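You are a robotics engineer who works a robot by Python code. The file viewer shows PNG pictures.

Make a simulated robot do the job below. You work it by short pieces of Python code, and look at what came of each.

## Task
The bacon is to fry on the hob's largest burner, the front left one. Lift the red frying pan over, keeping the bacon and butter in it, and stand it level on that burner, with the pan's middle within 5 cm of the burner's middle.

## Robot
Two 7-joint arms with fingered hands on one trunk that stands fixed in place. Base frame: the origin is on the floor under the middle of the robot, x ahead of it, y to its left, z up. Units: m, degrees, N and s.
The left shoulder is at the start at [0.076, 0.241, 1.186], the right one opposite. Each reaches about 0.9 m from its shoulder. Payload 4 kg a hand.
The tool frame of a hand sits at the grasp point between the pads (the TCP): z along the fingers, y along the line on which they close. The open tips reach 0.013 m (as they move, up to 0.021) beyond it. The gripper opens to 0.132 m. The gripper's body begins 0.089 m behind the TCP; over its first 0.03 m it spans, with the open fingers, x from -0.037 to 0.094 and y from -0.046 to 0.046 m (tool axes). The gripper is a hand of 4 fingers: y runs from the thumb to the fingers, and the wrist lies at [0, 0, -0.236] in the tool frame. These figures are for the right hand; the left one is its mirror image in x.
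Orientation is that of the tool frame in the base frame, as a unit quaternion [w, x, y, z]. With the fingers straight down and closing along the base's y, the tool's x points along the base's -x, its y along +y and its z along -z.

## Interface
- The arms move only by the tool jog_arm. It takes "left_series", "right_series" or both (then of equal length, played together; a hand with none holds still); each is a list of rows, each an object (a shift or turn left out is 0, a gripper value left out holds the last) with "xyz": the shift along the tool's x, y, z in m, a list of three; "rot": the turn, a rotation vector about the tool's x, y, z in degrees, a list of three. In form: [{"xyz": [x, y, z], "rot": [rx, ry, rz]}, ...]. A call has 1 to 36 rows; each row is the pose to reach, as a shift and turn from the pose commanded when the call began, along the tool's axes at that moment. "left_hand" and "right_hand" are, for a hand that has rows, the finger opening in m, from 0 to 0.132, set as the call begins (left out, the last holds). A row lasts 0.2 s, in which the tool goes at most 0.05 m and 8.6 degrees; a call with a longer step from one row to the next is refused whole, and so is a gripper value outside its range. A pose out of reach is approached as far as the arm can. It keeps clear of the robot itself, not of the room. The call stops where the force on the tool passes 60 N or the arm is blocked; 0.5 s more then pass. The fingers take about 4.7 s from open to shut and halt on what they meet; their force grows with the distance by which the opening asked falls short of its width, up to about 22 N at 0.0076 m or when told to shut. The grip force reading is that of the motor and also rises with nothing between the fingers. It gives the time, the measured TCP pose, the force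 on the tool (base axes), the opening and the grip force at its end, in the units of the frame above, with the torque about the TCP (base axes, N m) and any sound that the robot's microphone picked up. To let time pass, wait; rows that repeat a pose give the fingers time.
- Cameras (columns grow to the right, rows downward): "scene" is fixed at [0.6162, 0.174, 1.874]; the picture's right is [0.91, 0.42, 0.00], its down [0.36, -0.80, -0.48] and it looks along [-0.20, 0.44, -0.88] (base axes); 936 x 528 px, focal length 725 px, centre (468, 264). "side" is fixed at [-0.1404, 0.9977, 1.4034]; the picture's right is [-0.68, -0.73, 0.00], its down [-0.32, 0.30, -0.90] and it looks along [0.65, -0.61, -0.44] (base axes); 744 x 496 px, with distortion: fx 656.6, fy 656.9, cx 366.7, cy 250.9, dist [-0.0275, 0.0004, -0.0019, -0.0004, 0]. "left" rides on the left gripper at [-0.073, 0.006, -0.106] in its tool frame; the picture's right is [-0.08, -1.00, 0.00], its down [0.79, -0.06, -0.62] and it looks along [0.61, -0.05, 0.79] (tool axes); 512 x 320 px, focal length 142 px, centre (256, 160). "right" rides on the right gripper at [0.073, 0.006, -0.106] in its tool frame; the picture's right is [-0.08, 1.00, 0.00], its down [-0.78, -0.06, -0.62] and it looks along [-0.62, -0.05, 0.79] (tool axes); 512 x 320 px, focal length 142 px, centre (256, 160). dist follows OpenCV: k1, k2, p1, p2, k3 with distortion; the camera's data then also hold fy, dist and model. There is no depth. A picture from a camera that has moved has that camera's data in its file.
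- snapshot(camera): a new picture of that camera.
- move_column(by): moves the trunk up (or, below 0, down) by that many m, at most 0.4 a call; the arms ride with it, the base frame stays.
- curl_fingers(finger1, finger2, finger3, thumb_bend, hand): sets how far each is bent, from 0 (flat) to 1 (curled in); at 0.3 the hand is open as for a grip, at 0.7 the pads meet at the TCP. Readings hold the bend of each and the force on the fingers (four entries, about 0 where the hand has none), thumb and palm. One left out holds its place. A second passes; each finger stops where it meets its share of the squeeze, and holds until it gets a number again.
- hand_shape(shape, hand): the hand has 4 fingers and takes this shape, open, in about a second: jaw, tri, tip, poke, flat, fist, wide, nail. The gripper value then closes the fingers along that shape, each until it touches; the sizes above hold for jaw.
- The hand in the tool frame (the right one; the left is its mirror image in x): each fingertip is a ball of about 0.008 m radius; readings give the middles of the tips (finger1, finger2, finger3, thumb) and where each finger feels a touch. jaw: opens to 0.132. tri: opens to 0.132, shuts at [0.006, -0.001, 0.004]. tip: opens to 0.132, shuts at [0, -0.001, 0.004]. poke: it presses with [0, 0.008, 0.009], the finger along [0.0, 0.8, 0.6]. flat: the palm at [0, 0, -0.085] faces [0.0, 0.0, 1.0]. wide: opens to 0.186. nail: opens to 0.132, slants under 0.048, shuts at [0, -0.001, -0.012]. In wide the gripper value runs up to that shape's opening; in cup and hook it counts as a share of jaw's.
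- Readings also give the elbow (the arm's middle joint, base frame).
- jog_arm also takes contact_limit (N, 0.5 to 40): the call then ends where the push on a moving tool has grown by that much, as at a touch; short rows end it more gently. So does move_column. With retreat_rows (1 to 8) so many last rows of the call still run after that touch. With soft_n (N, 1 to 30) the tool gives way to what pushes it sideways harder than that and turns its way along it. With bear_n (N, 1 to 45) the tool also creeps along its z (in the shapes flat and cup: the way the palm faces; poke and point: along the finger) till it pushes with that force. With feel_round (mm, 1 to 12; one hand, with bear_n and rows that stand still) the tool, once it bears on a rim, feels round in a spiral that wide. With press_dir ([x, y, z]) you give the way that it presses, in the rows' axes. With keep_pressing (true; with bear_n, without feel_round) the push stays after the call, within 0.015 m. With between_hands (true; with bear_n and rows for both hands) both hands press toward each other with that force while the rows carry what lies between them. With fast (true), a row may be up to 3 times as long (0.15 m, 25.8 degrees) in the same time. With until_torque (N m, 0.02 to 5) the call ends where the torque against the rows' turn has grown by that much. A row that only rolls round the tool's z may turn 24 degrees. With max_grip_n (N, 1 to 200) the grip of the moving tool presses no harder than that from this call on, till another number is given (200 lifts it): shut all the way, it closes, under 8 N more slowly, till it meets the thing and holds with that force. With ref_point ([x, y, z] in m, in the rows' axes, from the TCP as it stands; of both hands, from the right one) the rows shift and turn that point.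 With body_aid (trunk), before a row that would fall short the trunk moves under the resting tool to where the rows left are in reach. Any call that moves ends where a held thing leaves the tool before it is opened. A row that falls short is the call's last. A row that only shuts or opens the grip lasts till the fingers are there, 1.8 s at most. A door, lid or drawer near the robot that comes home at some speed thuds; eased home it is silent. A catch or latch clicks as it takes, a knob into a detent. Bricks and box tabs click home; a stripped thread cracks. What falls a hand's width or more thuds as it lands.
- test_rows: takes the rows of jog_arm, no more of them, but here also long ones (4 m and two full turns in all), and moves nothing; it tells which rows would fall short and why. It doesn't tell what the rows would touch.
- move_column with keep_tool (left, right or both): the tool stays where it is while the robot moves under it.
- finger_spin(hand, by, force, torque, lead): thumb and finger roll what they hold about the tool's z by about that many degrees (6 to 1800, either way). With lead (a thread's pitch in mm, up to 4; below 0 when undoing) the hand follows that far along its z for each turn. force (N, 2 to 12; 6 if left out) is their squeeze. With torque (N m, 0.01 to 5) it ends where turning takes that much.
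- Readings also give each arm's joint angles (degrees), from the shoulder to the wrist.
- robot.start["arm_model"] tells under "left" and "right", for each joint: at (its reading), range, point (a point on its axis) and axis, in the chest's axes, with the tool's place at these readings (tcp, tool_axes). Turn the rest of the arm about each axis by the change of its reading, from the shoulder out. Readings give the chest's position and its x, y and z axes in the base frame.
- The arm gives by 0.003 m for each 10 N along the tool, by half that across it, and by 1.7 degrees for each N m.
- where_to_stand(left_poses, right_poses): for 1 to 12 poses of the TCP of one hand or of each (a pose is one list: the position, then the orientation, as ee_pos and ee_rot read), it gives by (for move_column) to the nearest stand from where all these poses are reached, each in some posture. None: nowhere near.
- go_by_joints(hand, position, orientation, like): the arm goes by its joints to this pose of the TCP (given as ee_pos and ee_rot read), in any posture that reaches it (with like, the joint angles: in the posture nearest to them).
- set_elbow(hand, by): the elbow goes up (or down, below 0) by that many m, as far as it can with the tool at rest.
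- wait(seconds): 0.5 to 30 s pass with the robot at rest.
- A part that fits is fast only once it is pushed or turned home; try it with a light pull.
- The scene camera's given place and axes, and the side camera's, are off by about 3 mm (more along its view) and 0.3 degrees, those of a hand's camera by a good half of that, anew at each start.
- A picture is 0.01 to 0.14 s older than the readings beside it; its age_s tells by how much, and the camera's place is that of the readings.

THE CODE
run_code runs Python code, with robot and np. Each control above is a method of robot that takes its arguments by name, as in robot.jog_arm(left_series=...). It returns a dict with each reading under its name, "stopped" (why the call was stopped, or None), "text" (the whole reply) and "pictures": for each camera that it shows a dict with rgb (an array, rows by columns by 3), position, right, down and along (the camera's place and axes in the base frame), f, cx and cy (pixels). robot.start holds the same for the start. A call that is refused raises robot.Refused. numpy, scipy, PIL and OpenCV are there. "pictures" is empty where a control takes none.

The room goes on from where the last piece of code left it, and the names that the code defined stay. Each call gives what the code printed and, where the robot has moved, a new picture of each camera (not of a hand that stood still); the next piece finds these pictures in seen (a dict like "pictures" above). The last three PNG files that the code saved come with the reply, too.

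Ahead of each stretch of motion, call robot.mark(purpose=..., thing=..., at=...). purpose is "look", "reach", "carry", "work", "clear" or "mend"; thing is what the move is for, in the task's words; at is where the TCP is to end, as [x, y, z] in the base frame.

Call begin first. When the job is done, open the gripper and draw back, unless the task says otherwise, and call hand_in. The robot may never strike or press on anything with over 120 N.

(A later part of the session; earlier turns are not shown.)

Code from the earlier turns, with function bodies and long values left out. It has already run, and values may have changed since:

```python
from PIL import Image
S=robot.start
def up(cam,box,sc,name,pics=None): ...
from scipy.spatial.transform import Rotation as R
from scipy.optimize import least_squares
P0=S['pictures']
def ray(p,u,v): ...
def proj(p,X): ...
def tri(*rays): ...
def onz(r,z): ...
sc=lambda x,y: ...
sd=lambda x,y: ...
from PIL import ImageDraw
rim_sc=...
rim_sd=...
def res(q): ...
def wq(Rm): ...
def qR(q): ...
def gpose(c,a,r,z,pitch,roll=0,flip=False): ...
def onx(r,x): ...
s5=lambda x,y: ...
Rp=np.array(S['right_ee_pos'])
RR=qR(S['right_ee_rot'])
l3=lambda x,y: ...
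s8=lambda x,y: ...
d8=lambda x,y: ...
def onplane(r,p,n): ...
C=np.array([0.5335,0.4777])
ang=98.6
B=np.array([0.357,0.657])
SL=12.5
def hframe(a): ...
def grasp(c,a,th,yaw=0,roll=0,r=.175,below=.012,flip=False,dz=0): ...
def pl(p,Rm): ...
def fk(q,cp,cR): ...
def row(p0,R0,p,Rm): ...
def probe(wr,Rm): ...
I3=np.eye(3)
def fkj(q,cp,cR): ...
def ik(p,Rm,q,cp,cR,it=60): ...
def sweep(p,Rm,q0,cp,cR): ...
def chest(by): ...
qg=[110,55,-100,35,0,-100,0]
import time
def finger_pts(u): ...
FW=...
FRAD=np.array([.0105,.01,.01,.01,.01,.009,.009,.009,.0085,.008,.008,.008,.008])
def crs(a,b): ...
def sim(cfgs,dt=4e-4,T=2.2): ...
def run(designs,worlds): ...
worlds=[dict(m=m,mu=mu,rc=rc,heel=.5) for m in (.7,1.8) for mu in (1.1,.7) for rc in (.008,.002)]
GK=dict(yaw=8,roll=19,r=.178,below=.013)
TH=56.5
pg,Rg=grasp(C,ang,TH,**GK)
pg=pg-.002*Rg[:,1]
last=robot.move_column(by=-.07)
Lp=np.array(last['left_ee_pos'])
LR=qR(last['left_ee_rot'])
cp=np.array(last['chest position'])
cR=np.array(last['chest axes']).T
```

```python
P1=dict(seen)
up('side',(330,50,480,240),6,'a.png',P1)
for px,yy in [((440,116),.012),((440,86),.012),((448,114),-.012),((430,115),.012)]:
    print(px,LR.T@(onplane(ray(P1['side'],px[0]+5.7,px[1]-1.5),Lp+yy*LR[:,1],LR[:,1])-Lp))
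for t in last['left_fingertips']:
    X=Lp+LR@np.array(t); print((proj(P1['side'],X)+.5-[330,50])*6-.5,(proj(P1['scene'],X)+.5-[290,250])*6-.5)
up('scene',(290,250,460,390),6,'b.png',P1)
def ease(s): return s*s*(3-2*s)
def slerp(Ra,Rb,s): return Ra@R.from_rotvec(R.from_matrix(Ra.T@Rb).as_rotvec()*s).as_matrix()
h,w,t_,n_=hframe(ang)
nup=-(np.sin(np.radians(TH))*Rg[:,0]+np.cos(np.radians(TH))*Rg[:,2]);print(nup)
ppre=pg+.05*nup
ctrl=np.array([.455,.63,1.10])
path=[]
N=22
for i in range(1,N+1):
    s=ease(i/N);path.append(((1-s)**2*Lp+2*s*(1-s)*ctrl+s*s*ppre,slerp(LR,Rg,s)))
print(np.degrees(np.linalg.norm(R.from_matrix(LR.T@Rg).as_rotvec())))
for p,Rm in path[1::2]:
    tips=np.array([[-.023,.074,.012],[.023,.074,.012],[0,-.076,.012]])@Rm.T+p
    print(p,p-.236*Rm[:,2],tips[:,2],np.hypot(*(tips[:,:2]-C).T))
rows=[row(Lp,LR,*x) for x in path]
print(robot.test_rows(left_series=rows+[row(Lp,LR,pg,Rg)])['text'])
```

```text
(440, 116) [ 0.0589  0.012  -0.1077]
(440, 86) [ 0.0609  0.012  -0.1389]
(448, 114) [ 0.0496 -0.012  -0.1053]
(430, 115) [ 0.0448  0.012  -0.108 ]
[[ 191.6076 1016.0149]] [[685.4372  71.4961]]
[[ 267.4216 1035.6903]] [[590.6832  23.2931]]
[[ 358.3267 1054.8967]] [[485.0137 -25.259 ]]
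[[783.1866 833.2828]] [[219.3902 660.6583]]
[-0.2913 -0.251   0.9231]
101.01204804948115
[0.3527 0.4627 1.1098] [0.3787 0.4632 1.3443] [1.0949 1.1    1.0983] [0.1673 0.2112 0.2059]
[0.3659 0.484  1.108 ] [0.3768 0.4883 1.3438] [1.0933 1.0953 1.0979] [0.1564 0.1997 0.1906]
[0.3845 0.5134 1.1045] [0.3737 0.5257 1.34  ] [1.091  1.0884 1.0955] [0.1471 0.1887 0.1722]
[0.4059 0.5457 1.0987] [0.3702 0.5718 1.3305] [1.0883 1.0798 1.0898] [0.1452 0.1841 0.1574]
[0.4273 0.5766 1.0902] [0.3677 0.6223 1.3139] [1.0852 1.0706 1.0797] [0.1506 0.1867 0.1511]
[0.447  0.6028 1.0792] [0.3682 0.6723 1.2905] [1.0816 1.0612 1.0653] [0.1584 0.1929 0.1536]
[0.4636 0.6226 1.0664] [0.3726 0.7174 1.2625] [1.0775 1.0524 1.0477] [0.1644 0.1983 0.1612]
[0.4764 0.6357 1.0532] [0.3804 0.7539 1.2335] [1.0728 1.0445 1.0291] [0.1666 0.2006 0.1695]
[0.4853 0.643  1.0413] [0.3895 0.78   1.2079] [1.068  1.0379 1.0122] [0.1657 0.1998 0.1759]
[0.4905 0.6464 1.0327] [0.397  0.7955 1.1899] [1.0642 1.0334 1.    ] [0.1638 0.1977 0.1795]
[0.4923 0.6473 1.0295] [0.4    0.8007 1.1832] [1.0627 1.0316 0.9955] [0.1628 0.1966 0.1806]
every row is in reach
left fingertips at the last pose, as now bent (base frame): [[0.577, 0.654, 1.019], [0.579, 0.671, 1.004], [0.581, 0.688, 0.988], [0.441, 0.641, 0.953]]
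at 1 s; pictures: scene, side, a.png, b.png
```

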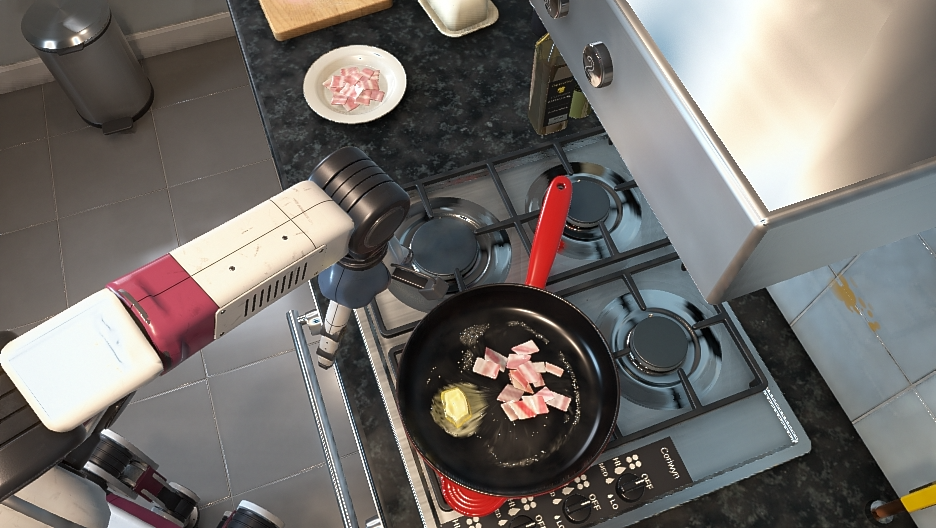

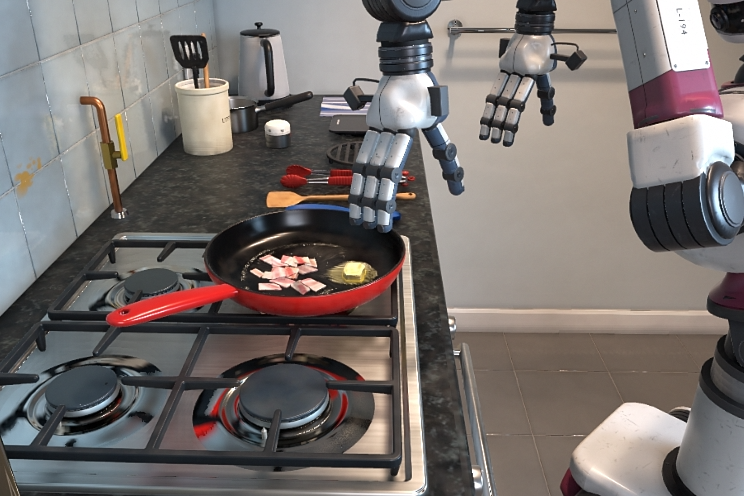

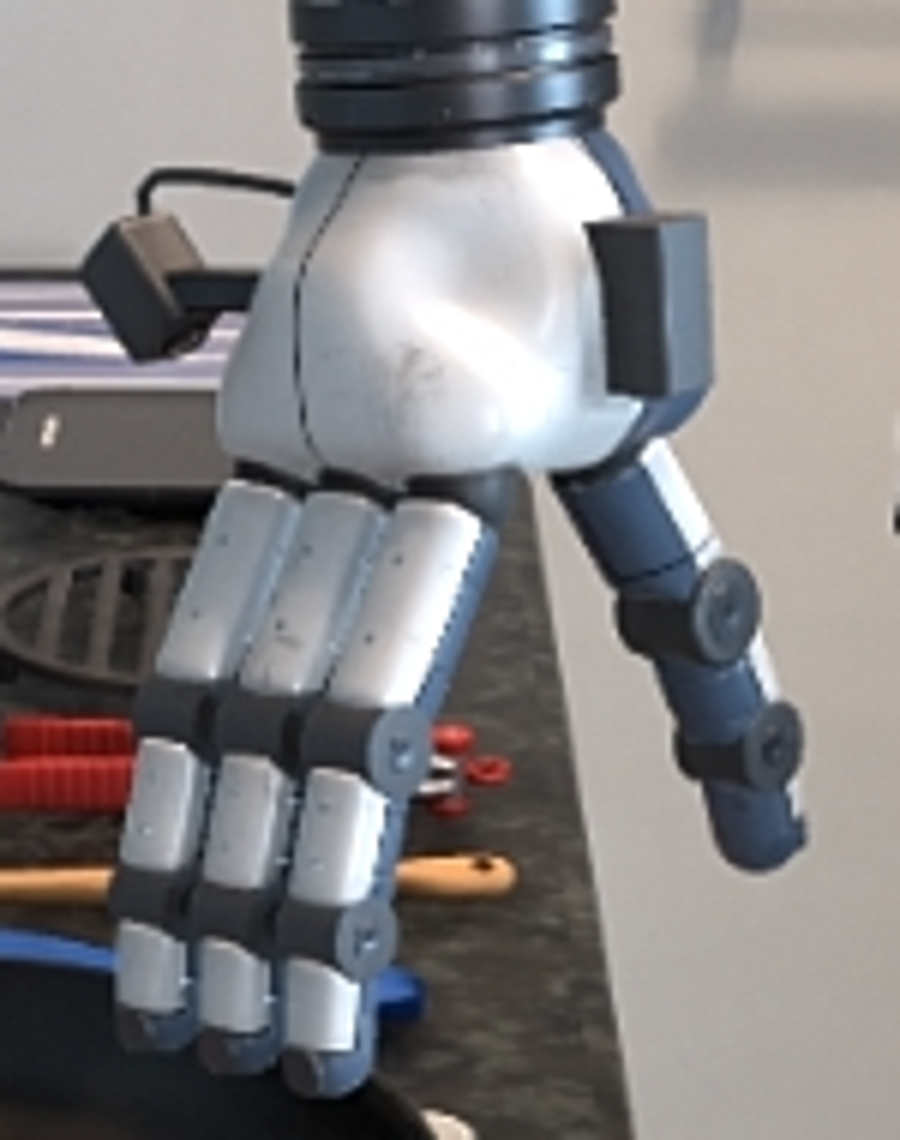

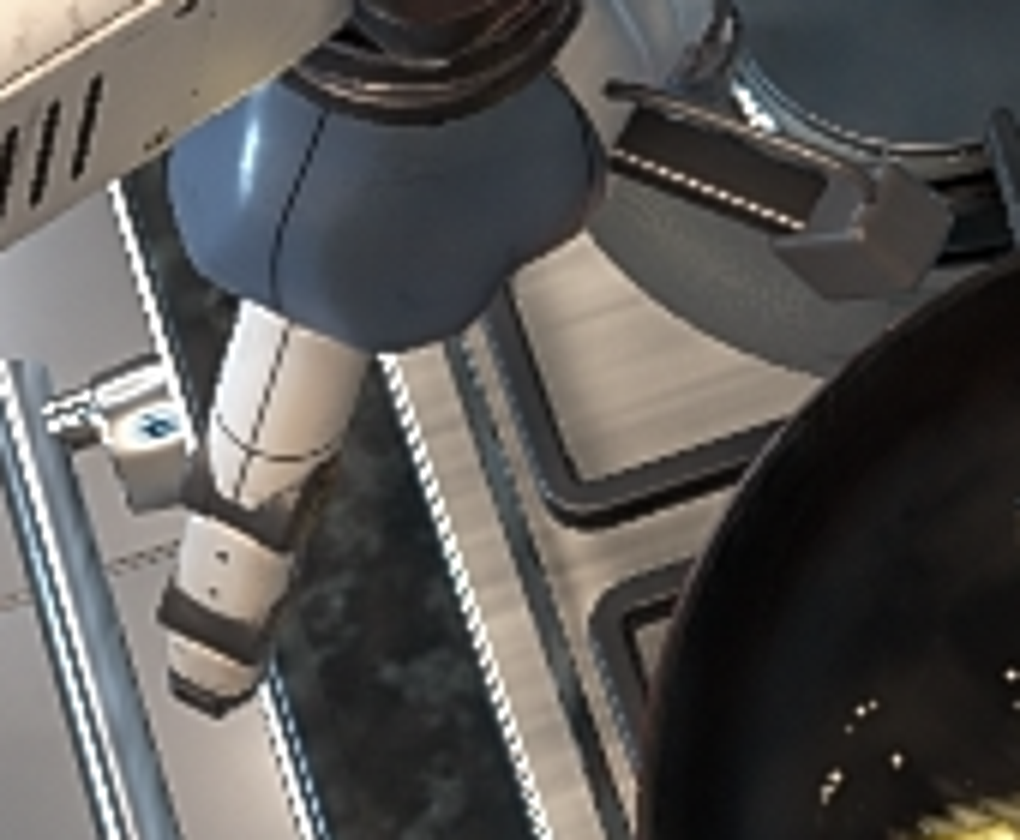

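```python
robot.mark(purpose='reach',thing='red frying pan',at=[float(x) for x in pg])
def show(r):
    print('stopped:',r['stopped']);print('\n'.join(l for l in r['text'].split('\n') if not l.startswith('right_')))
last=robot.jog_arm(left_series=rows,left_hand=.085);show(last)
print(ppre,wq(Rg))
```

```text
stopped: None
time_s: 6.3
left_ee_pos: [0.4935, 0.6467, 1.0277]
left_ee_rot: [0.401, 0.618, 0.666, -0.116]
left_force: [0.4, -0.1, 1.0]
left_moment: [-0.01, -0.01, 0.02]
left_grip_width: 0.0834
left_finger_force: 0.0
left_shape: jaw
left_bend: [0.44, 0.44, 0.44, 0.46]
left_finger forces: [0.0, 0.1, 0.0, 0.1, 0.0, 0.0]
left_fingertips: [[-0.0229, 0.05, 0.0046], [0.0003, 0.0494, 0.0056], [0.0235, 0.0506, 0.0047], [-0.0001, -0.0519, 0.0041]]
left_joint angles: [149.7, 48.1, -51.4, 46.4, 52.4, -104.6, -65.4]
left_elbow: [0.281, 0.5096, 1.2473]
left joints allow a turn about the tool's z of: [120.0, -240.0]
trunk travel left (down, up): [-0.129, 0.222]
chest position: [0.098, 0.0008, 1.1185]
chest axes: [[0.9646, 0.0, -0.2637], [0.0, 1.0, 0.0], [0.2637, 0.0, 0.9646]]
[0.4923 0.6473 1.0295] [0.4014115881911109, 0.6197729073408597, 0.6644926129832045, -0.11489058918336899]
at 6 s; pictures: scene, left, side
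```

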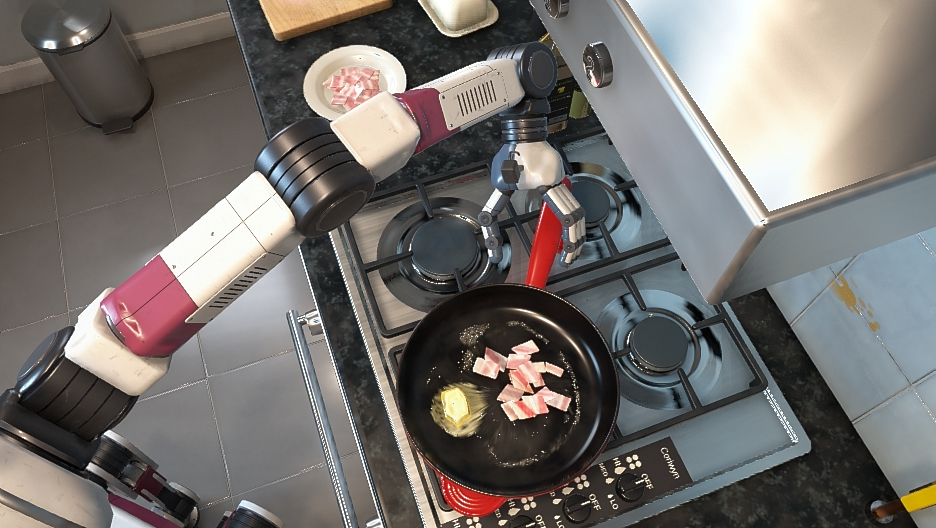

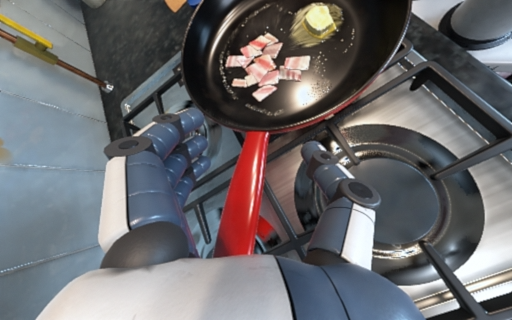

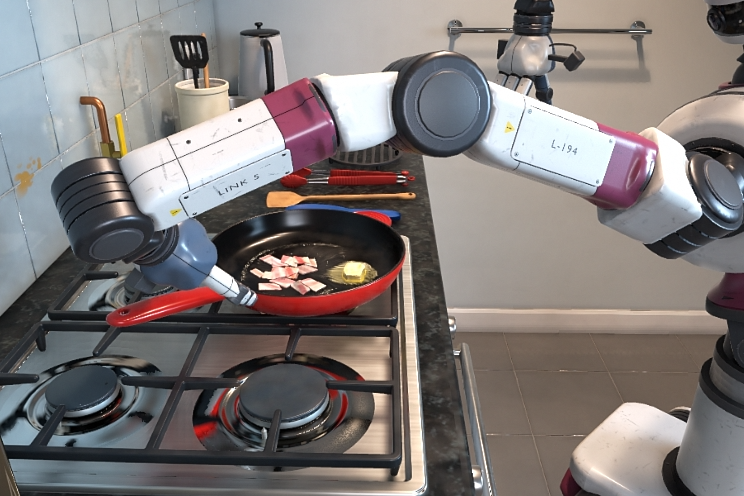

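```python
P2=dict(seen)
Lp=np.array(last['left_ee_pos']);LR=qR(last['left_ee_rot'])
def pan_model(c,a,dz=0):
    h,w,t,n=hframe(a);c3=np.array([c[0],c[1],dz])
    rim=[c3+[.1413*np.cos(x),.1413*np.sin(x),.9912] for x in np.linspace(0,2*np.pi,60)]
    hp=[]
    for s in np.arange(0,.165,.01):
        aa=np.interp(s,[0,.03,.065,.1,.14,.16,.175],[.0133,.015,.0178,.019,.018,.013,0])
        for k in (-1,1): hp.append(c3+.143*h+[0,0,.985]+s*t+k*aa*w)
    return np.array(rim+hp)
def overlay(pics,cam,box,scl,name,sets):
    im=Image.fromarray(np.array(pics[cam]['rgb'],dtype=np.uint8)).crop(box);im=im.resize((im.width*scl,im.height*scl),Image.BICUBIC);d=ImageDraw.Draw(im)
    for pts,col in sets:
        for x,y in (proj(pics[cam],pts)+.5-box[:2])*scl-.5: d.ellipse([x-2,y-2,x+2,y+2],fill=col)
    im.save(name)
tips=np.array(last['left_fingertips'])@LR.T+Lp
sets=[(pan_model(C,ang),'lime'),(tips,'yellow')]
overlay(P2,'left',(90,0,430,300),4,'a.png',sets)
overlay(P2,'scene',(460,130,620,320),6,'b.png',sets)
overlay(P2,'side',(90,200,290,340),6,'c.png',sets)
```

```text
at 6 s; pictures: a.png, b.png, c.png
```

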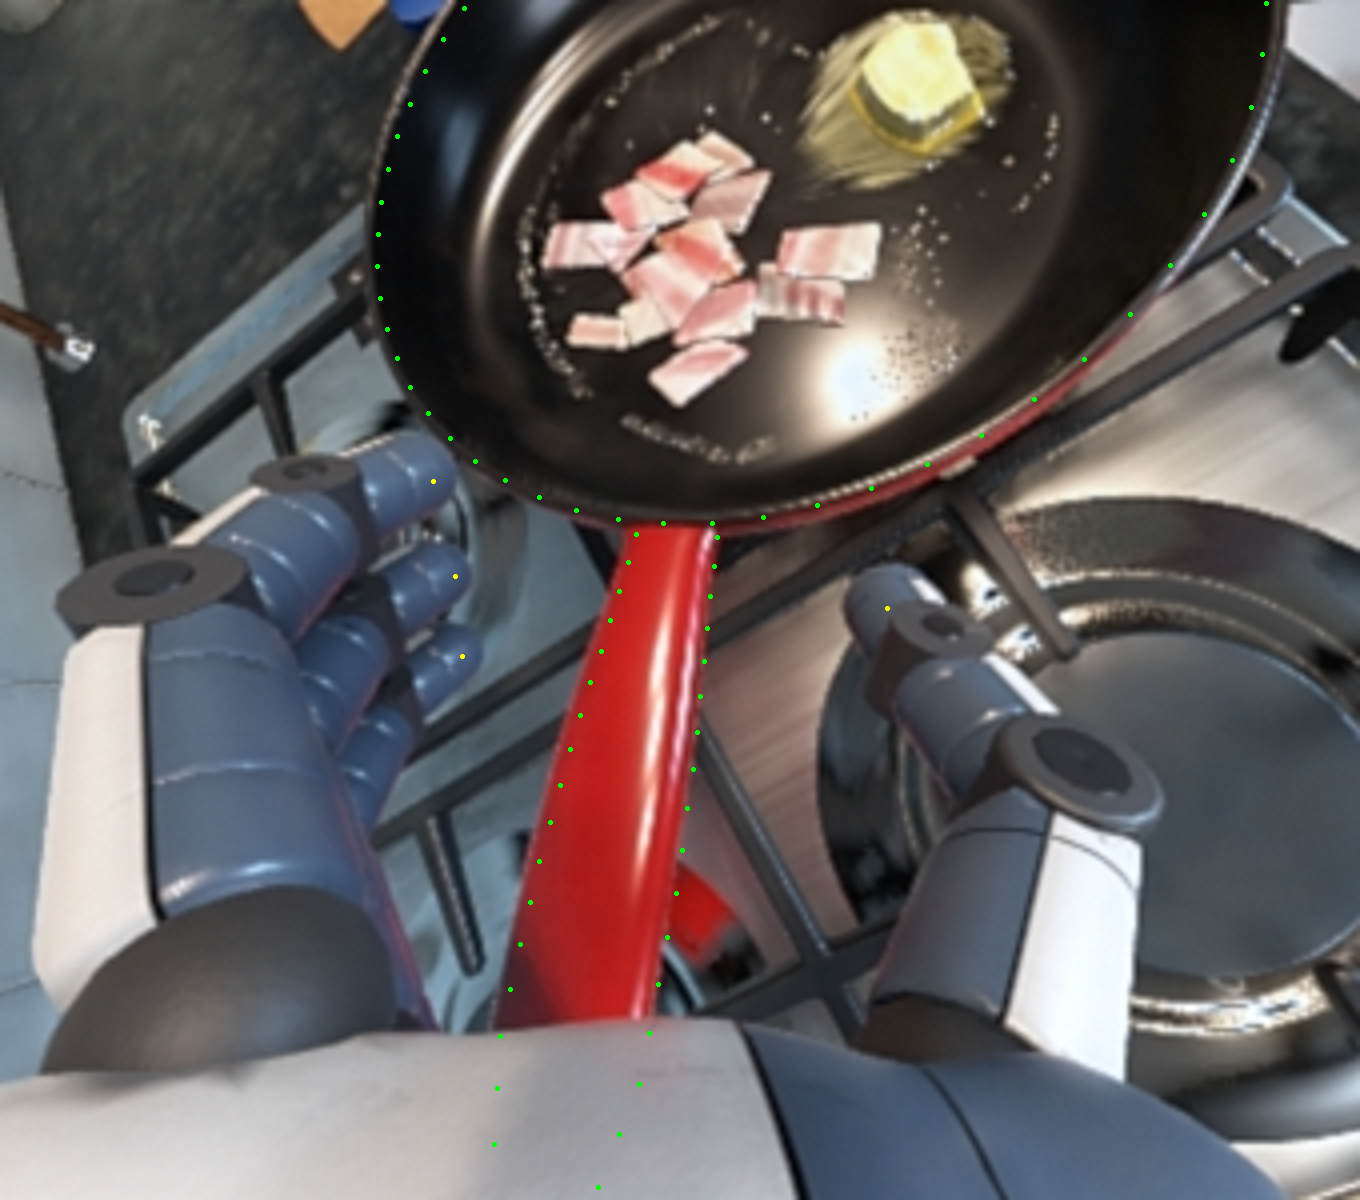

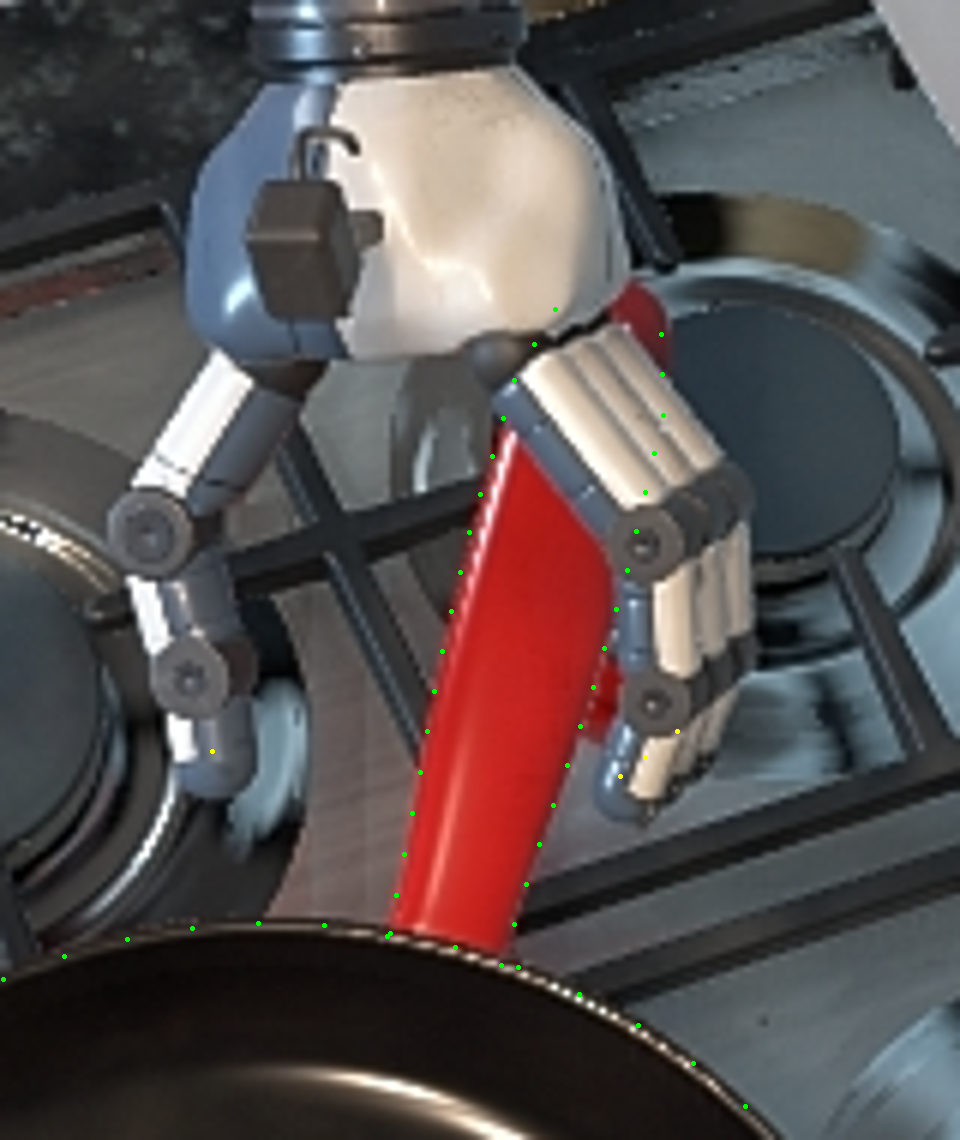

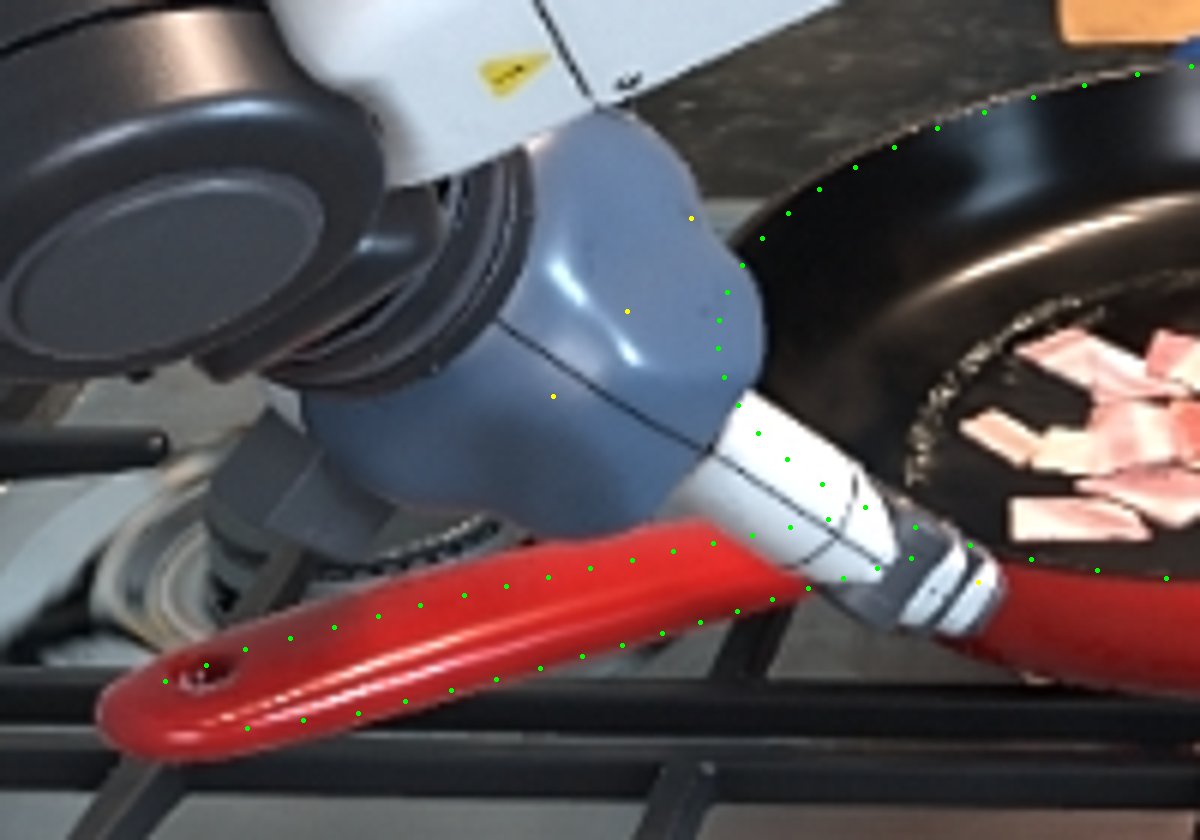

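```python
def px(box,s): return lambda x,y:np.array([box[0]+(x+.5)/s-.5,box[1]+(y+.5)/s-.5])
a0=px((320,130),3);b0=px((0,190),3);l0=px((0,0),3);l2=px((90,0),4);a2=px((460,130),6);b0h=px((350,0),5);b1=px((330,50),6);a0h=px((220,120),5);a1=px((290,250),6)
def O(a=None,b=None,c=None,d=None):
    o=[]
    if a:o.append(('scene',P0,a0(*a)))
    if b:o.append(('side',P0,b0(*b)))
    if c:o.append(('left',P2,l2(*c)))
    if d:o.append(('left',P0,l0(*d)))
    return o
pts=[O((576,657),(845,298),(746,352)),O((636,630),(776,301),(680,406)),O((657,660),(776,279),(648,378)),O((459,718),(978,288),(880,224)),O((472,683),(948,305),(872,277)),
 O((753,803),(779,205),(543,264)),O((738,843),(808,194),(556,223)),O((405,820),(1064,234),(918,70)),O((373,347),(850,607),None,(492,158)),O((411,418),(866,502),(1068,645),(528,103)),
 O((722,168),(371,366)),O((800,214),(244,591)),O((1018,636),(454,272)),O((583,272),(545,568),(835,972)),
 [('scene',P2,a2(646,545)),('left',P2,l2(155,580))],[('scene',P2,a2(655,703)),('left',P2,l2(305,470))],[('scene',P2,a2(149,530)),('left',P2,l2(1082,765))],[('scene',P2,a2(188,678)),('left',P2,l2(942,627))]]
ft0=np.array([[-.023,.074,.005],[0,.074,.005],[.023,.074,.005],[0,-.076,.004]])
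T0=ft0@qR(S['left_ee_rot']).T+S['left_ee_pos'];T1=ft0@qR([-0.067,0.0,0.998,0.001]).T+[0.3477,0.4546,1.1103];TR=np.array(S['right_fingertips'])@RR.T+Rp
known=[(T0[2],'side',P0,b0h(299,722)),(T0[1],'side',P0,b0h(213,697)),(T0[3],'side',P0,b0h(668,563)),(T1[2],'side',P1,b1(330,1055)),(T1[3],'side',P1,b1(753,828)),(TR[3],'side',P0,b0h(1010,402)),(TR[0],'side',P0,b0h(804,489)),
 (tips[0],'scene',P2,a2(625,790)),(tips[3],'scene',P2,a2(216,762)),(tips[0],'left',P2,l2(422,467)),(tips[1],'left',P2,l2(442,572)),(tips[2],'left',P2,l2(457,648)),(tips[3],'left',P2,l2(883,600)),(T0[3],'scene',P0,a0h(298,952)),(T1[3],'scene',P1,a1(215,668))]
X0=np.array([tri(*[ray(P[c],*u) for c,P,u in o])[0] for o in pts]);ci={'scene':0,'side':1,'left':2}
def adj(p,e):
    M=np.stack([p['right'],p['down'],p['along']],1);M2=M@R.from_rotvec(e[3:]).as_matrix();q=dict(p);q.update(position=p['position']+M@e[:3],right=M2[:,0],down=M2[:,1],along=M2[:,2]);return q
sig=np.array([[.003,.003,.006]+[.0052]*3]*2+[[.0017,.0017,.003]+[.003]*3])
def rs(v):
    E=v[:18].reshape(3,6);X=v[18:].reshape(-1,3);r=[(E/sig).ravel()]
    for Xi,o in zip(X,pts):
        for c,P,u in o:r.append((proj(adj(P[c],E[ci[c]]),Xi)[0]-u)/.7)
    for Xi,c,P,u in known:r.append((proj(adj(P[c],E[ci[c]]),Xi)[0]-u)/1.)
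    return np.concatenate(r)
ba=least_squares(rs,np.r_[np.zeros(18),X0.ravel()],loss='soft_l1',x_scale=.003);E=ba.x[:18].reshape(3,6);print(E,np.std(ba.fun));print(ba.x[18:].reshape(-1,3))
print((ba.x[18:].reshape(-1,3)[-4:]-Lp)@LR)
fix=lambda P:{c:adj(P[c],E[ci[c]]) for c in ci if c in P}
F0=fix(P0);F2=fix(P2)
def res(q): return [np.hypot(*(onz(ray(F0[c],*f(*p)),q[2])[:2]-q[:2]))-q[3] for c,f,ps in(('scene',a0,rim_sc),('side',b0,rim_sd)) for p in ps]
o=least_squares(res,[.53,.48,.99,.14]);print(o.x,np.std(o.fun));pan2=o.x
hole=ba.x[18:].reshape(-1,3)[10];ang2=np.degrees(np.arctan2(*(hole[:2]-pan2[:2])[::-1]));print(ang2)
h,w,t_,n_=hframe(ang2);C3=np.array([*pan2[:2],0]);b8=px((95,260),8)
for p in [(1030,190),(900,208),(760,235),(600,270),(450,305),(300,345),(200,536),(350,508),(500,465),(700,412),(900,355),(1050,308)]:
    X=onplane(ray(F0['side'],*b8(*p)),C3,w)-C3;print(round(X@h,4),round(X[2]-(.985+(X@h-.143)*np.tan(np.radians(SL))),4))
overlay(F2,'left',(90,0,430,300),4,'a.png',[(pan_model(pan2[:2],ang2,pan2[2]-.9912),'lime'),(tips,'yellow')])
```

```text
[[ 0.     -0.0018 -0.0026  0.0007 -0.0005 -0.0038]
 [ 0.0031  0.     -0.003   0.0004  0.0028  0.0041]
 [ 0.001   0.0015  0.0028 -0.002   0.0018  0.    ]] 0.706966949114083
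[[0.5149 0.539  0.9539]
 [0.5347 0.563  0.9537]
 [0.5495 0.553  0.9552]
 [0.4787 0.4891 0.9555]
 [0.4772 0.5078 0.9539]
 [0.6125 0.5075 0.9557]
 [0.6131 0.4883 0.9552]
 [0.4786 0.4349 0.9624]
 [0.355  0.6582 0.9324]
 [0.3919 0.621  0.9436]
 [0.4886 0.7688 1.0259]
 [0.5213 0.8223 0.933 ]
 [0.6966 0.6436 0.9347]
 [0.4349 0.7376 0.9474]
 [0.5268 0.6698 1.1012]
 [0.5401 0.648  1.0789]
 [0.4176 0.6607 1.0479]
 [0.4371 0.6407 1.0267]]
[[-0.0301  0.0604 -0.0499]
 [-0.0297  0.0605 -0.0159]
 [-0.01   -0.0597 -0.0519]
 [-0.0085 -0.0533 -0.0175]]
[0.533  0.4794 0.9929 0.1416] 0.0007565693570859945
98.72507981065802
0.1524 0.013
0.1776 0.0153
0.2036 0.0164
0.2317 0.0169
0.2568 0.017
0.2807 0.0163
0.3008 -0.0093
0.2778 -0.0112
0.2532 -0.0107
0.2185 -0.0108
0.1811 -0.0102
0.1511 -0.0089
at 6 s; pictures: a.png
```

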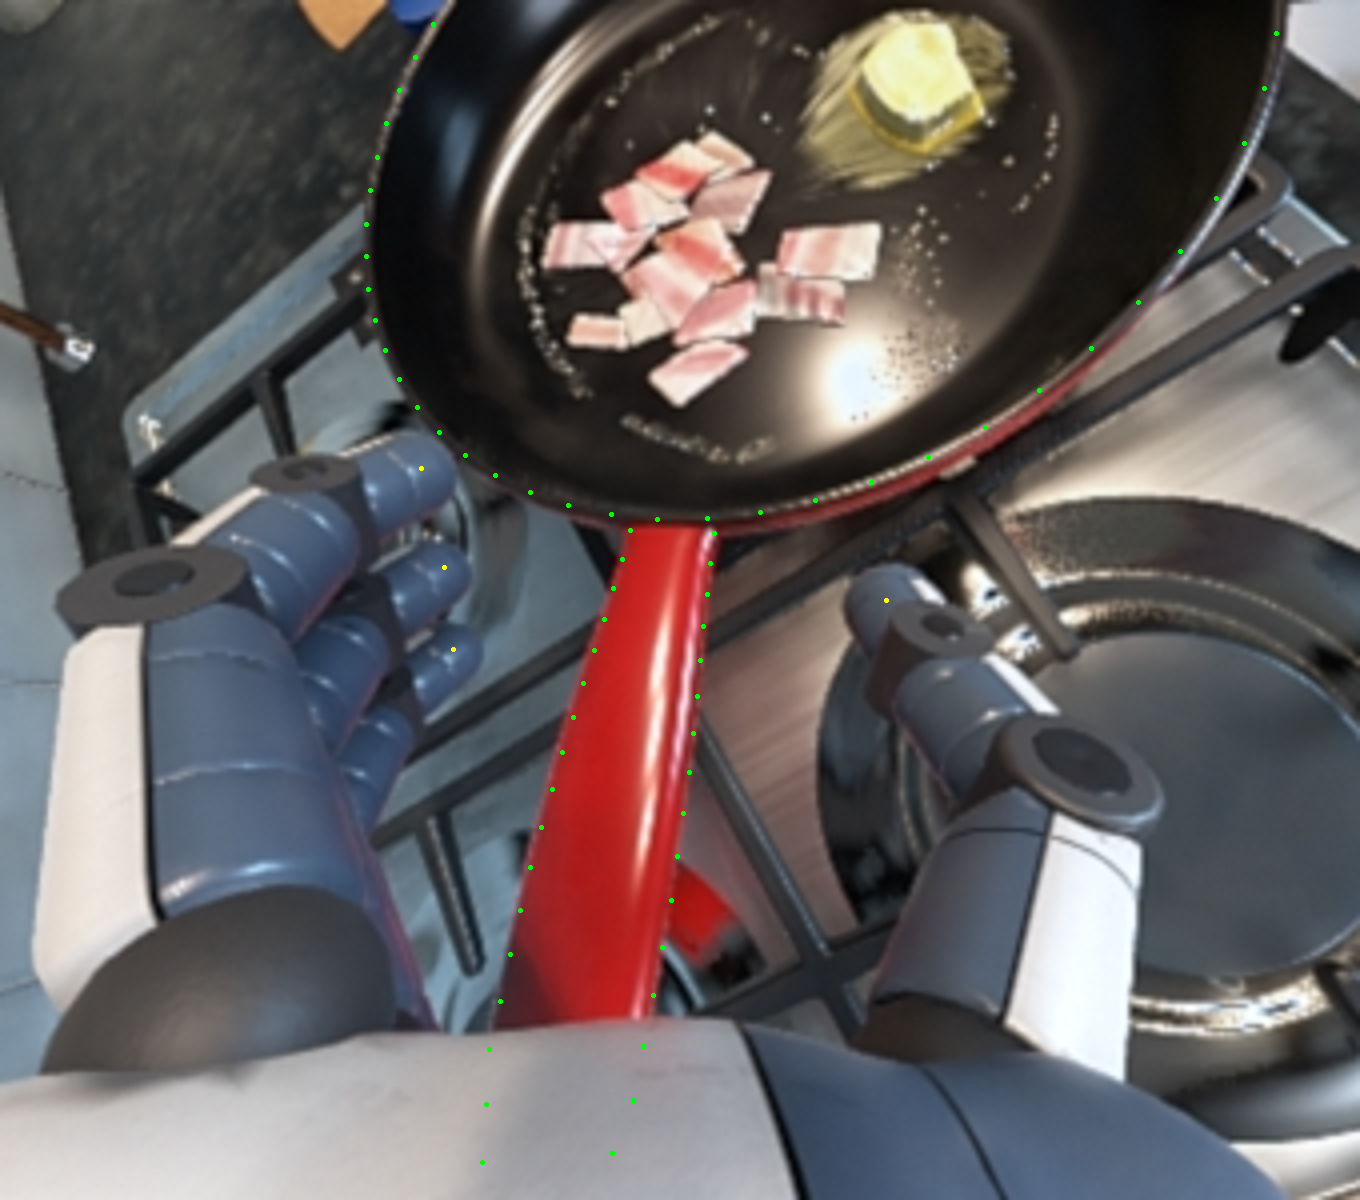

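```python
def mk(th_shut):
    def fp(u):
        A1=np.radians([[39,0,-26.]]*3+[[39,-10,-4]]);A2=np.radians([[15,-24,-50.]]*3+[th_shut]);dA=(A2-A1)/.63;L=np.array([.053,.034,.023])
        a=A1+(u[...,None]-.37)*dA;s=np.sin(a)*L;c=np.cos(a)*L
        return .026+s@FW,-.092+c@FW,(c*dA)@FW,(-s*dA)@FW
    return fp
worlds=[dict(m=m,mu=mu,rc=rc,heel=.5) for m in (.7,1.5) for mu in (1.1,.7) for rc in (.008,.002)]
for ts in ([16,-35,-29],[12,-42,-10]):
    finger_pts=mk(ts);print(ts,[a[:,-1] for a in finger_pts(np.ones(4))[:2]])
    o=run([dict(th=th,roll=ro,below=b,side=-.002) for ro in (19,25) for th,b in ((58,.010),(56.5,.013),(55,.016),(53.5,.019))],worlds)
```

```text
[16, -35, -29] [array([0.0083, 0.0083, 0.0083, 0.01  ]), array([0.005 , 0.005 , 0.005 , 0.0069])]
[58, 19, 0.01, -0.002] roll [0. 1. 0. 2. 2. 1. 0. 3.] pitch [-0. -0. -0. -0. -1. -1. -1. -1.] u [0.9  0.84 1.   0.92] f [ 8. 10.  0. 24.]
[56.5, 19, 0.013, -0.002] roll [-0.  1. -0.  1. -0.  1. -1.  3.] pitch [-1.  0. -1.  0. -2. -1. -1. -1.] u [0.89 0.89 1.   0.95] f [ 9.  9.  0. 21.]
[55, 19, 0.016, -0.002] roll [-1.  0. -1.  0. -2.  0. -2.  1.] pitch [-1.  0. -0.  0. -2. -1. -2. -1.] u [0.89 0.96 1.   0.96] f [ 8.  6.  0. 17.]
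[53.5, 19, 0.019, -0.002] roll [-1. -0. -0.  0. -1. -0.  1. -0.] pitch [-0.  0. -0.  0. -2. -1. -3. -1.] u [0.9  1.   1.   0.97] f [ 8.  0.  0. 12.]
[58, 25, 0.01, -0.002] roll [-0.  1.  1.  1.  1.  1.  0.  2.] pitch [-0. -0. -1.  0. -1. -1. -1. -1.] u [0.93 0.84 1.   0.93] f [ 8. 10.  0. 24.]
[56.5, 25, 0.013, -0.002] roll [-0.  1. -0.  2. -1.  1. -1.  3.] pitch [-0.  0. -0.  0. -1. -1. -2. -1.] u [0.91 0.89 1.   0.95] f [ 8.  9.  0. 21.]
[55, 25, 0.016, -0.002] roll [-1.  1. -1.  1. -2.  0. -2.  2.] pitch [-0.  0. -1. -0. -1. -1. -2. -1.] u [0.91 0.96 1.   0.95] f [ 8.  6.  0. 18.]
[53.5, 25, 0.019, -0.002] roll [-1. -0.  3.  0. -2.  0.  1.  0.] pitch [-1.  0. -2.  0. -3. -1. -3. -1.] u [0.92 1.   1.   0.97] f [ 8. -0.  0. 13.]
8.174010992050171
[12, -42, -10] [array([0.0083, 0.0083, 0.0083, 0.0103]), array([0.005 , 0.005 , 0.005 , 0.0078])]
[58, 19, 0.01, -0.002] roll [1. 1. 1. 2. 2. 2. 4. 4.] pitch [-1. -0. -1. -0. -2. -1. -2. -1.] u [0.9  0.83 0.99 0.88] f [ 7.  8.  2. 26.]
[56.5, 19, 0.013, -0.002] roll [1. 1. 1. 1. 2. 2. 1. 6.] pitch [-1. -0. -1. -0. -2. -1. -2. -2.] u [0.87 0.86 0.98 0.89] f [ 7.  7.  3. 26.]
[55, 19, 0.016, -0.002] roll [0. 0. 0. 1. 0. 1. 0. 4.] pitch [-0.  0. -0.  0. -1. -1. -1. -2.] u [0.85 0.93 0.98 0.91] f [ 8.  8.  3. 26.]
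[53.5, 19, 0.019, -0.002] roll [-0.  0.  0.  1. -0.  0.  0.  0.] pitch [-0.  0. -0.  0. -1. -1. -1. -1.] u [0.84 0.99 0.98 0.93] f [ 9.  2.  3. 23.]
[58, 25, 0.01, -0.002] roll [1. 1. 1. 1. 2. 1. 2. 2.] pitch [-1. -0. -1. -0. -2. -1. -2. -1.] u [0.92 0.82 0.99 0.9 ] f [ 8.  9.  1. 27.]
[56.5, 25, 0.013, -0.002] roll [0. 1. 0. 1. 1. 1. 0. 3.] pitch [-1. -0. -1. -0. -2. -1. -2. -2.] u [0.88 0.85 0.99 0.91] f [ 8.  8.  2. 26.]
[55, 25, 0.016, -0.002] roll [-0.  1. -0.  1. -1.  1. -0.  4.] pitch [-0.  0. -0.  0. -1. -1. -1. -2.] u [0.85 0.9  0.99 0.93] f [ 8.  8.  2. 26.]
[53.5, 25, 0.019, -0.002] roll [-0.  1. -0.  1. -1.  1. -1.  1.] pitch [-0.  0. -0.  0. -1. -1. -1. -1.] u [0.85 0.97 0.99 0.94] f [ 8.  5.  2. 23.]
6.450257778167725
at 6 s; pictures: none, as the robot has not moved
```

```python
C=pan2[:2].copy();ang=98.7;B=np.array([.355,.658]);DZ=.0027
GK=dict(yaw=8,roll=20,r=.178,below=.015);TH=55.5
pg,Rg2=grasp(C,ang,TH,**GK,dz=DZ);pg=pg-.002*Rg2[:,1]
cmd=(ppre.copy(),Rg.copy());Rg=Rg2
off=Lp-ppre;print(off)
tgt=pg-.6*off
N=11
rows=[row(*cmd,cmd[0]+(tgt-cmd[0])*s,slerp(cmd[1],Rg,min(1,1.5*s))) for s in [np.sin(np.pi/2*i/N) for i in range(1,N+1)]]
robot.mark(purpose='reach',thing='red frying pan',at=[float(x) for x in pg])
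last=robot.jog_arm(left_series=rows,contact_limit=3);show(last)
cmd=(tgt,Rg);print(pg,wq(Rg))
```

```text
[ 0.0012 -0.0006 -0.0018]
stopped: None
time_s: 9.0
left_ee_pos: [0.5075, 0.6615, 0.9834]
left_ee_rot: [0.4, 0.621, 0.665, -0.109]
left_force: [0.2, 0.1, -0.1]
left_moment: [0.0, -0.02, 0.01]
left_grip_width: 0.0834
left_finger_force: 0.0
left_shape: jaw
left_bend: [0.44, 0.44, 0.44, 0.46]
left_finger forces: [0.0, 0.0, 0.0, 0.1, 0.0, 0.1]
left_fingertips: [[-0.0229, 0.05, 0.0046], [0.0003, 0.0494, 0.0056], [0.0235, 0.0506, 0.0047], [-0.0001, -0.0519, 0.0041]]
left_joint angles: [139.9, 52.8, -43.6, 38.2, 53.6, -103.2, -65.0]
left_elbow: [0.2879, 0.5263, 1.2043]
left joints allow a turn about the tool's z of: [110.0, -240.0]
trunk travel left (down, up): [-0.129, 0.222]
chest position: [0.098, 0.0009, 1.1185]
chest axes: [[0.9646, 0.0, -0.2637], [0.0, 1.0, -0.0001], [0.2637, 0.0001, 0.9646]]
[0.5068 0.6619 0.9843] [0.4003025452804036, 0.622836807239579, 0.6641231370074138, -0.10379134203328215]
at 9 s; pictures: scene, left, side
```

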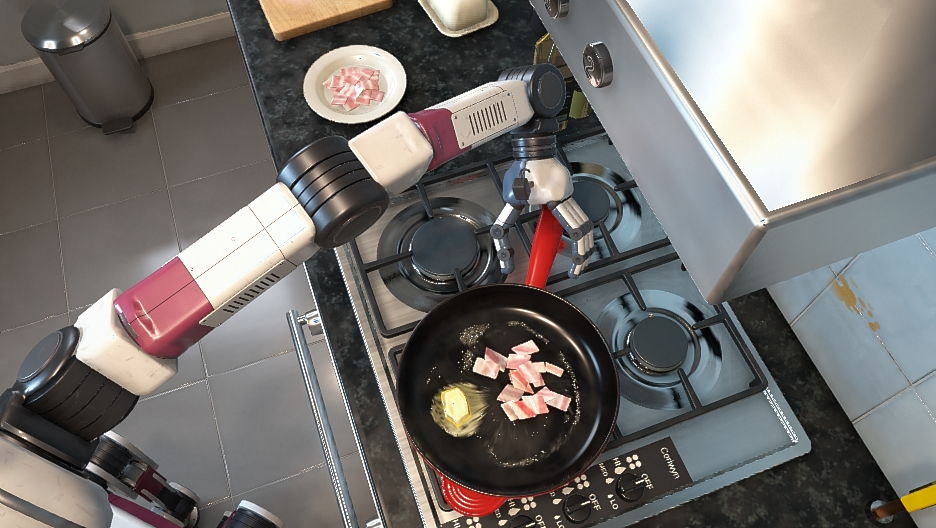

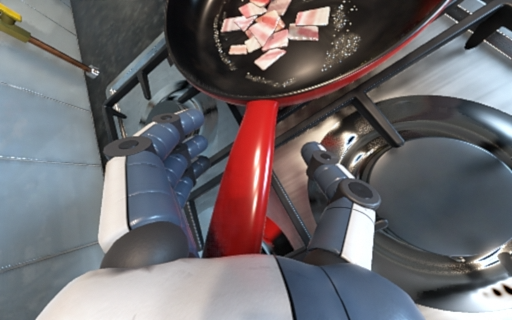

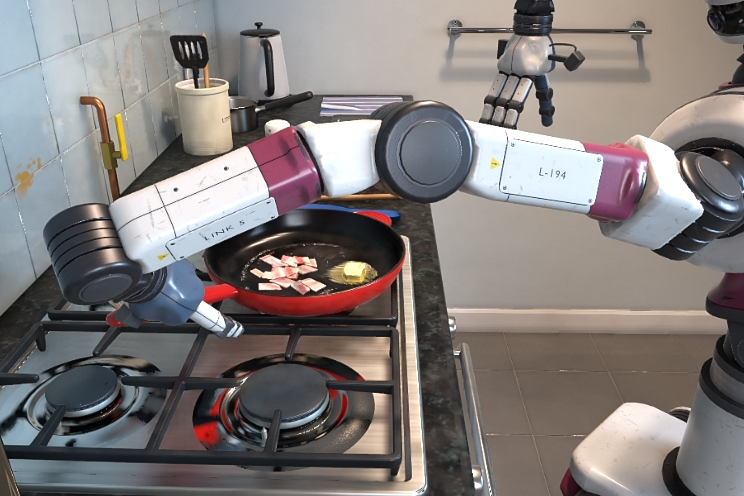

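```python
P3=dict(seen);r3=last
last=robot.jog_arm(left_series=[{},{}],left_hand=0.0);show(last)
```

```text
stopped: None
time_s: 13.4
left_ee_pos: [0.5089, 0.6608, 0.9831]
left_ee_rot: [0.4, 0.624, 0.663, -0.104]
left_force: [1.5, -0.8, -0.7]
left_mean force: [0.65, -0.3, 0.14]
left_moment: [0.16, -0.19, -0.06]
left_grip_width: 0.0072
left_finger_force: 21.7
left_shape: jaw
left_bend: [0.65, 0.68, 0.72, 0.72]
left_finger forces: [9.7, 5.5, 7.0, 0.1, 19.0, 0.1]
left_fingertips: [[-0.0236, 0.0173, 0.0049], [0.0001, 0.0116, 0.0047], [0.0232, 0.0048, 0.0026], [-0.0002, -0.0046, 0.0008]]
left_touch: [[-0.02, 0.0124, 0.006], [-0.0038, 0.0136, -0.0038], [0.0257, 0.027, -0.06], [-0.0036, -0.011, -0.0168]]
left_joint angles: [140.2, 52.6, -43.8, 38.9, 53.5, -102.7, -65.8]
left_elbow: [0.2875, 0.5256, 1.2062]
left joints allow a turn about the tool's z of: [110.0, -240.0]
trunk travel left (down, up): [-0.129, 0.222]
chest position: [0.0983, 0.0009, 1.1184]
chest axes: [[0.9645, 0.0, -0.264], [0.0, 1.0, -0.0001], [0.264, 0.0001, 0.9645]]
at 13 s; pictures: scene, left, side
```

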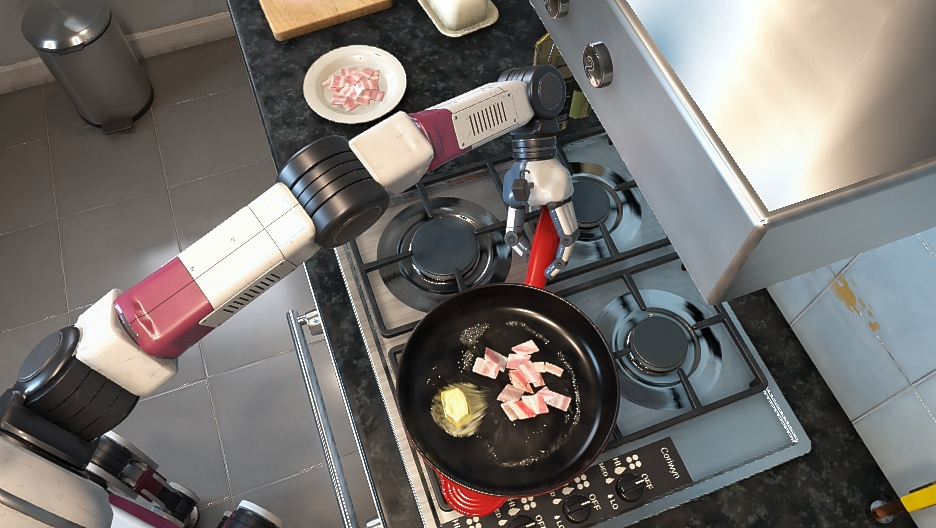

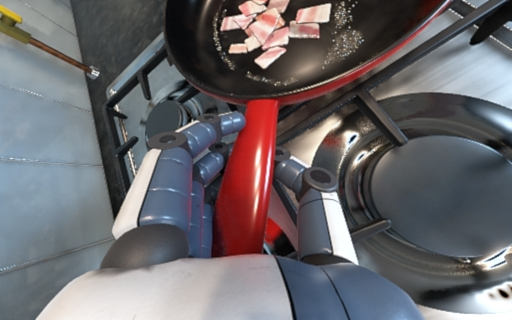

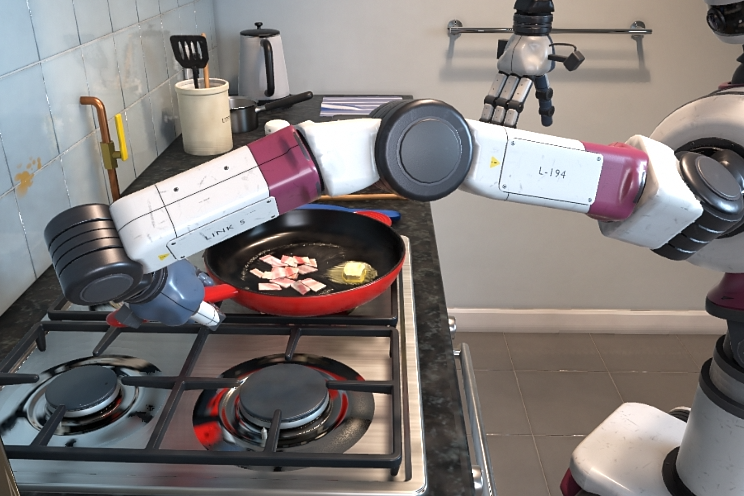

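```python
P4=dict(seen);r4=last
h,w,t_,n_=hframe(ang)
rv=lambda ax,deg:R.from_rotvec(np.array(ax,float)*np.radians(deg)).as_matrix()
N=10;path=[]
for i in range(1,N+1):
    s=ease(i/N);path.append((cmd[0]+np.array([-.004*s*s,0,.04*s]),rv(w,-3.5*ease(min(1,i/7)))@cmd[1]))
rows=[row(*cmd,*x) for x in path]
tx=robot.test_rows(left_series=rows)['text'];print(tx)
AF=140
pf,Rf=grasp(B,AF,TH,**GK,dz=DZ)
if 'every row' in tx:
    robot.mark(purpose='carry',thing='red frying pan',at=[float(x) for x in pf])
    last=robot.jog_arm(left_series=rows);show(last);cmd=path[-1];print(cmd[0],wq(cmd[1]))
```

```text
every row is in reach
left fingertips at the last pose, as now bent (base frame): [[0.519, 0.646, 1.043], [0.517, 0.662, 1.026], [0.512, 0.678, 1.008], [0.5, 0.66, 1.022]]
stopped: None
time_s: 15.9
left_ee_pos: [0.5074, 0.6686, 1.0226]
left_ee_rot: [0.398, 0.625, 0.664, -0.099]
left_force: [0.4, -1.8, -18.4]
left_moment: [2.46, -0.03, -0.03]
left_grip_width: 0.005
left_finger_force: 21.8
left_shape: jaw
left_bend: [0.69, 0.67, 0.72, 0.7]
left_finger forces: [4.8, 12.0, 16.5, 0.0, 44.2, 19.3]
left_fingertips: [[-0.0236, 0.0118, 0.0035], [0.0, 0.0131, 0.0047], [0.0223, 0.004, 0.002], [-0.0008, -0.0095, 0.0043]]
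left_touch: [[-0.018, 0.0093, 0.0049], [-0.0042, 0.0113, 0.0024], [0.0258, 0.0282, -0.0671], [-0.0042, -0.0142, -0.0097]]
left_joint angles: [144.4, 52.7, -45.5, 35.0, 52.0, -105.8, -61.9]
left_elbow: [0.2796, 0.5286, 1.2162]
left joints allow a turn about the tool's z of: [120.0, -230.0]
trunk travel left (down, up): [-0.129, 0.222]
chest position: [0.1, 0.0014, 1.1187]
chest axes: [[0.9642, -0.0003, -0.2651], [0.0, 1.0, -0.0011], [0.2651, 0.001, 0.9642]]
[0.5021 0.6623 1.0253] [0.42198526952327475, 0.610941765350855, 0.65883111101576, -0.12091384872333426]
at 16 s; pictures: scene, left, side
```

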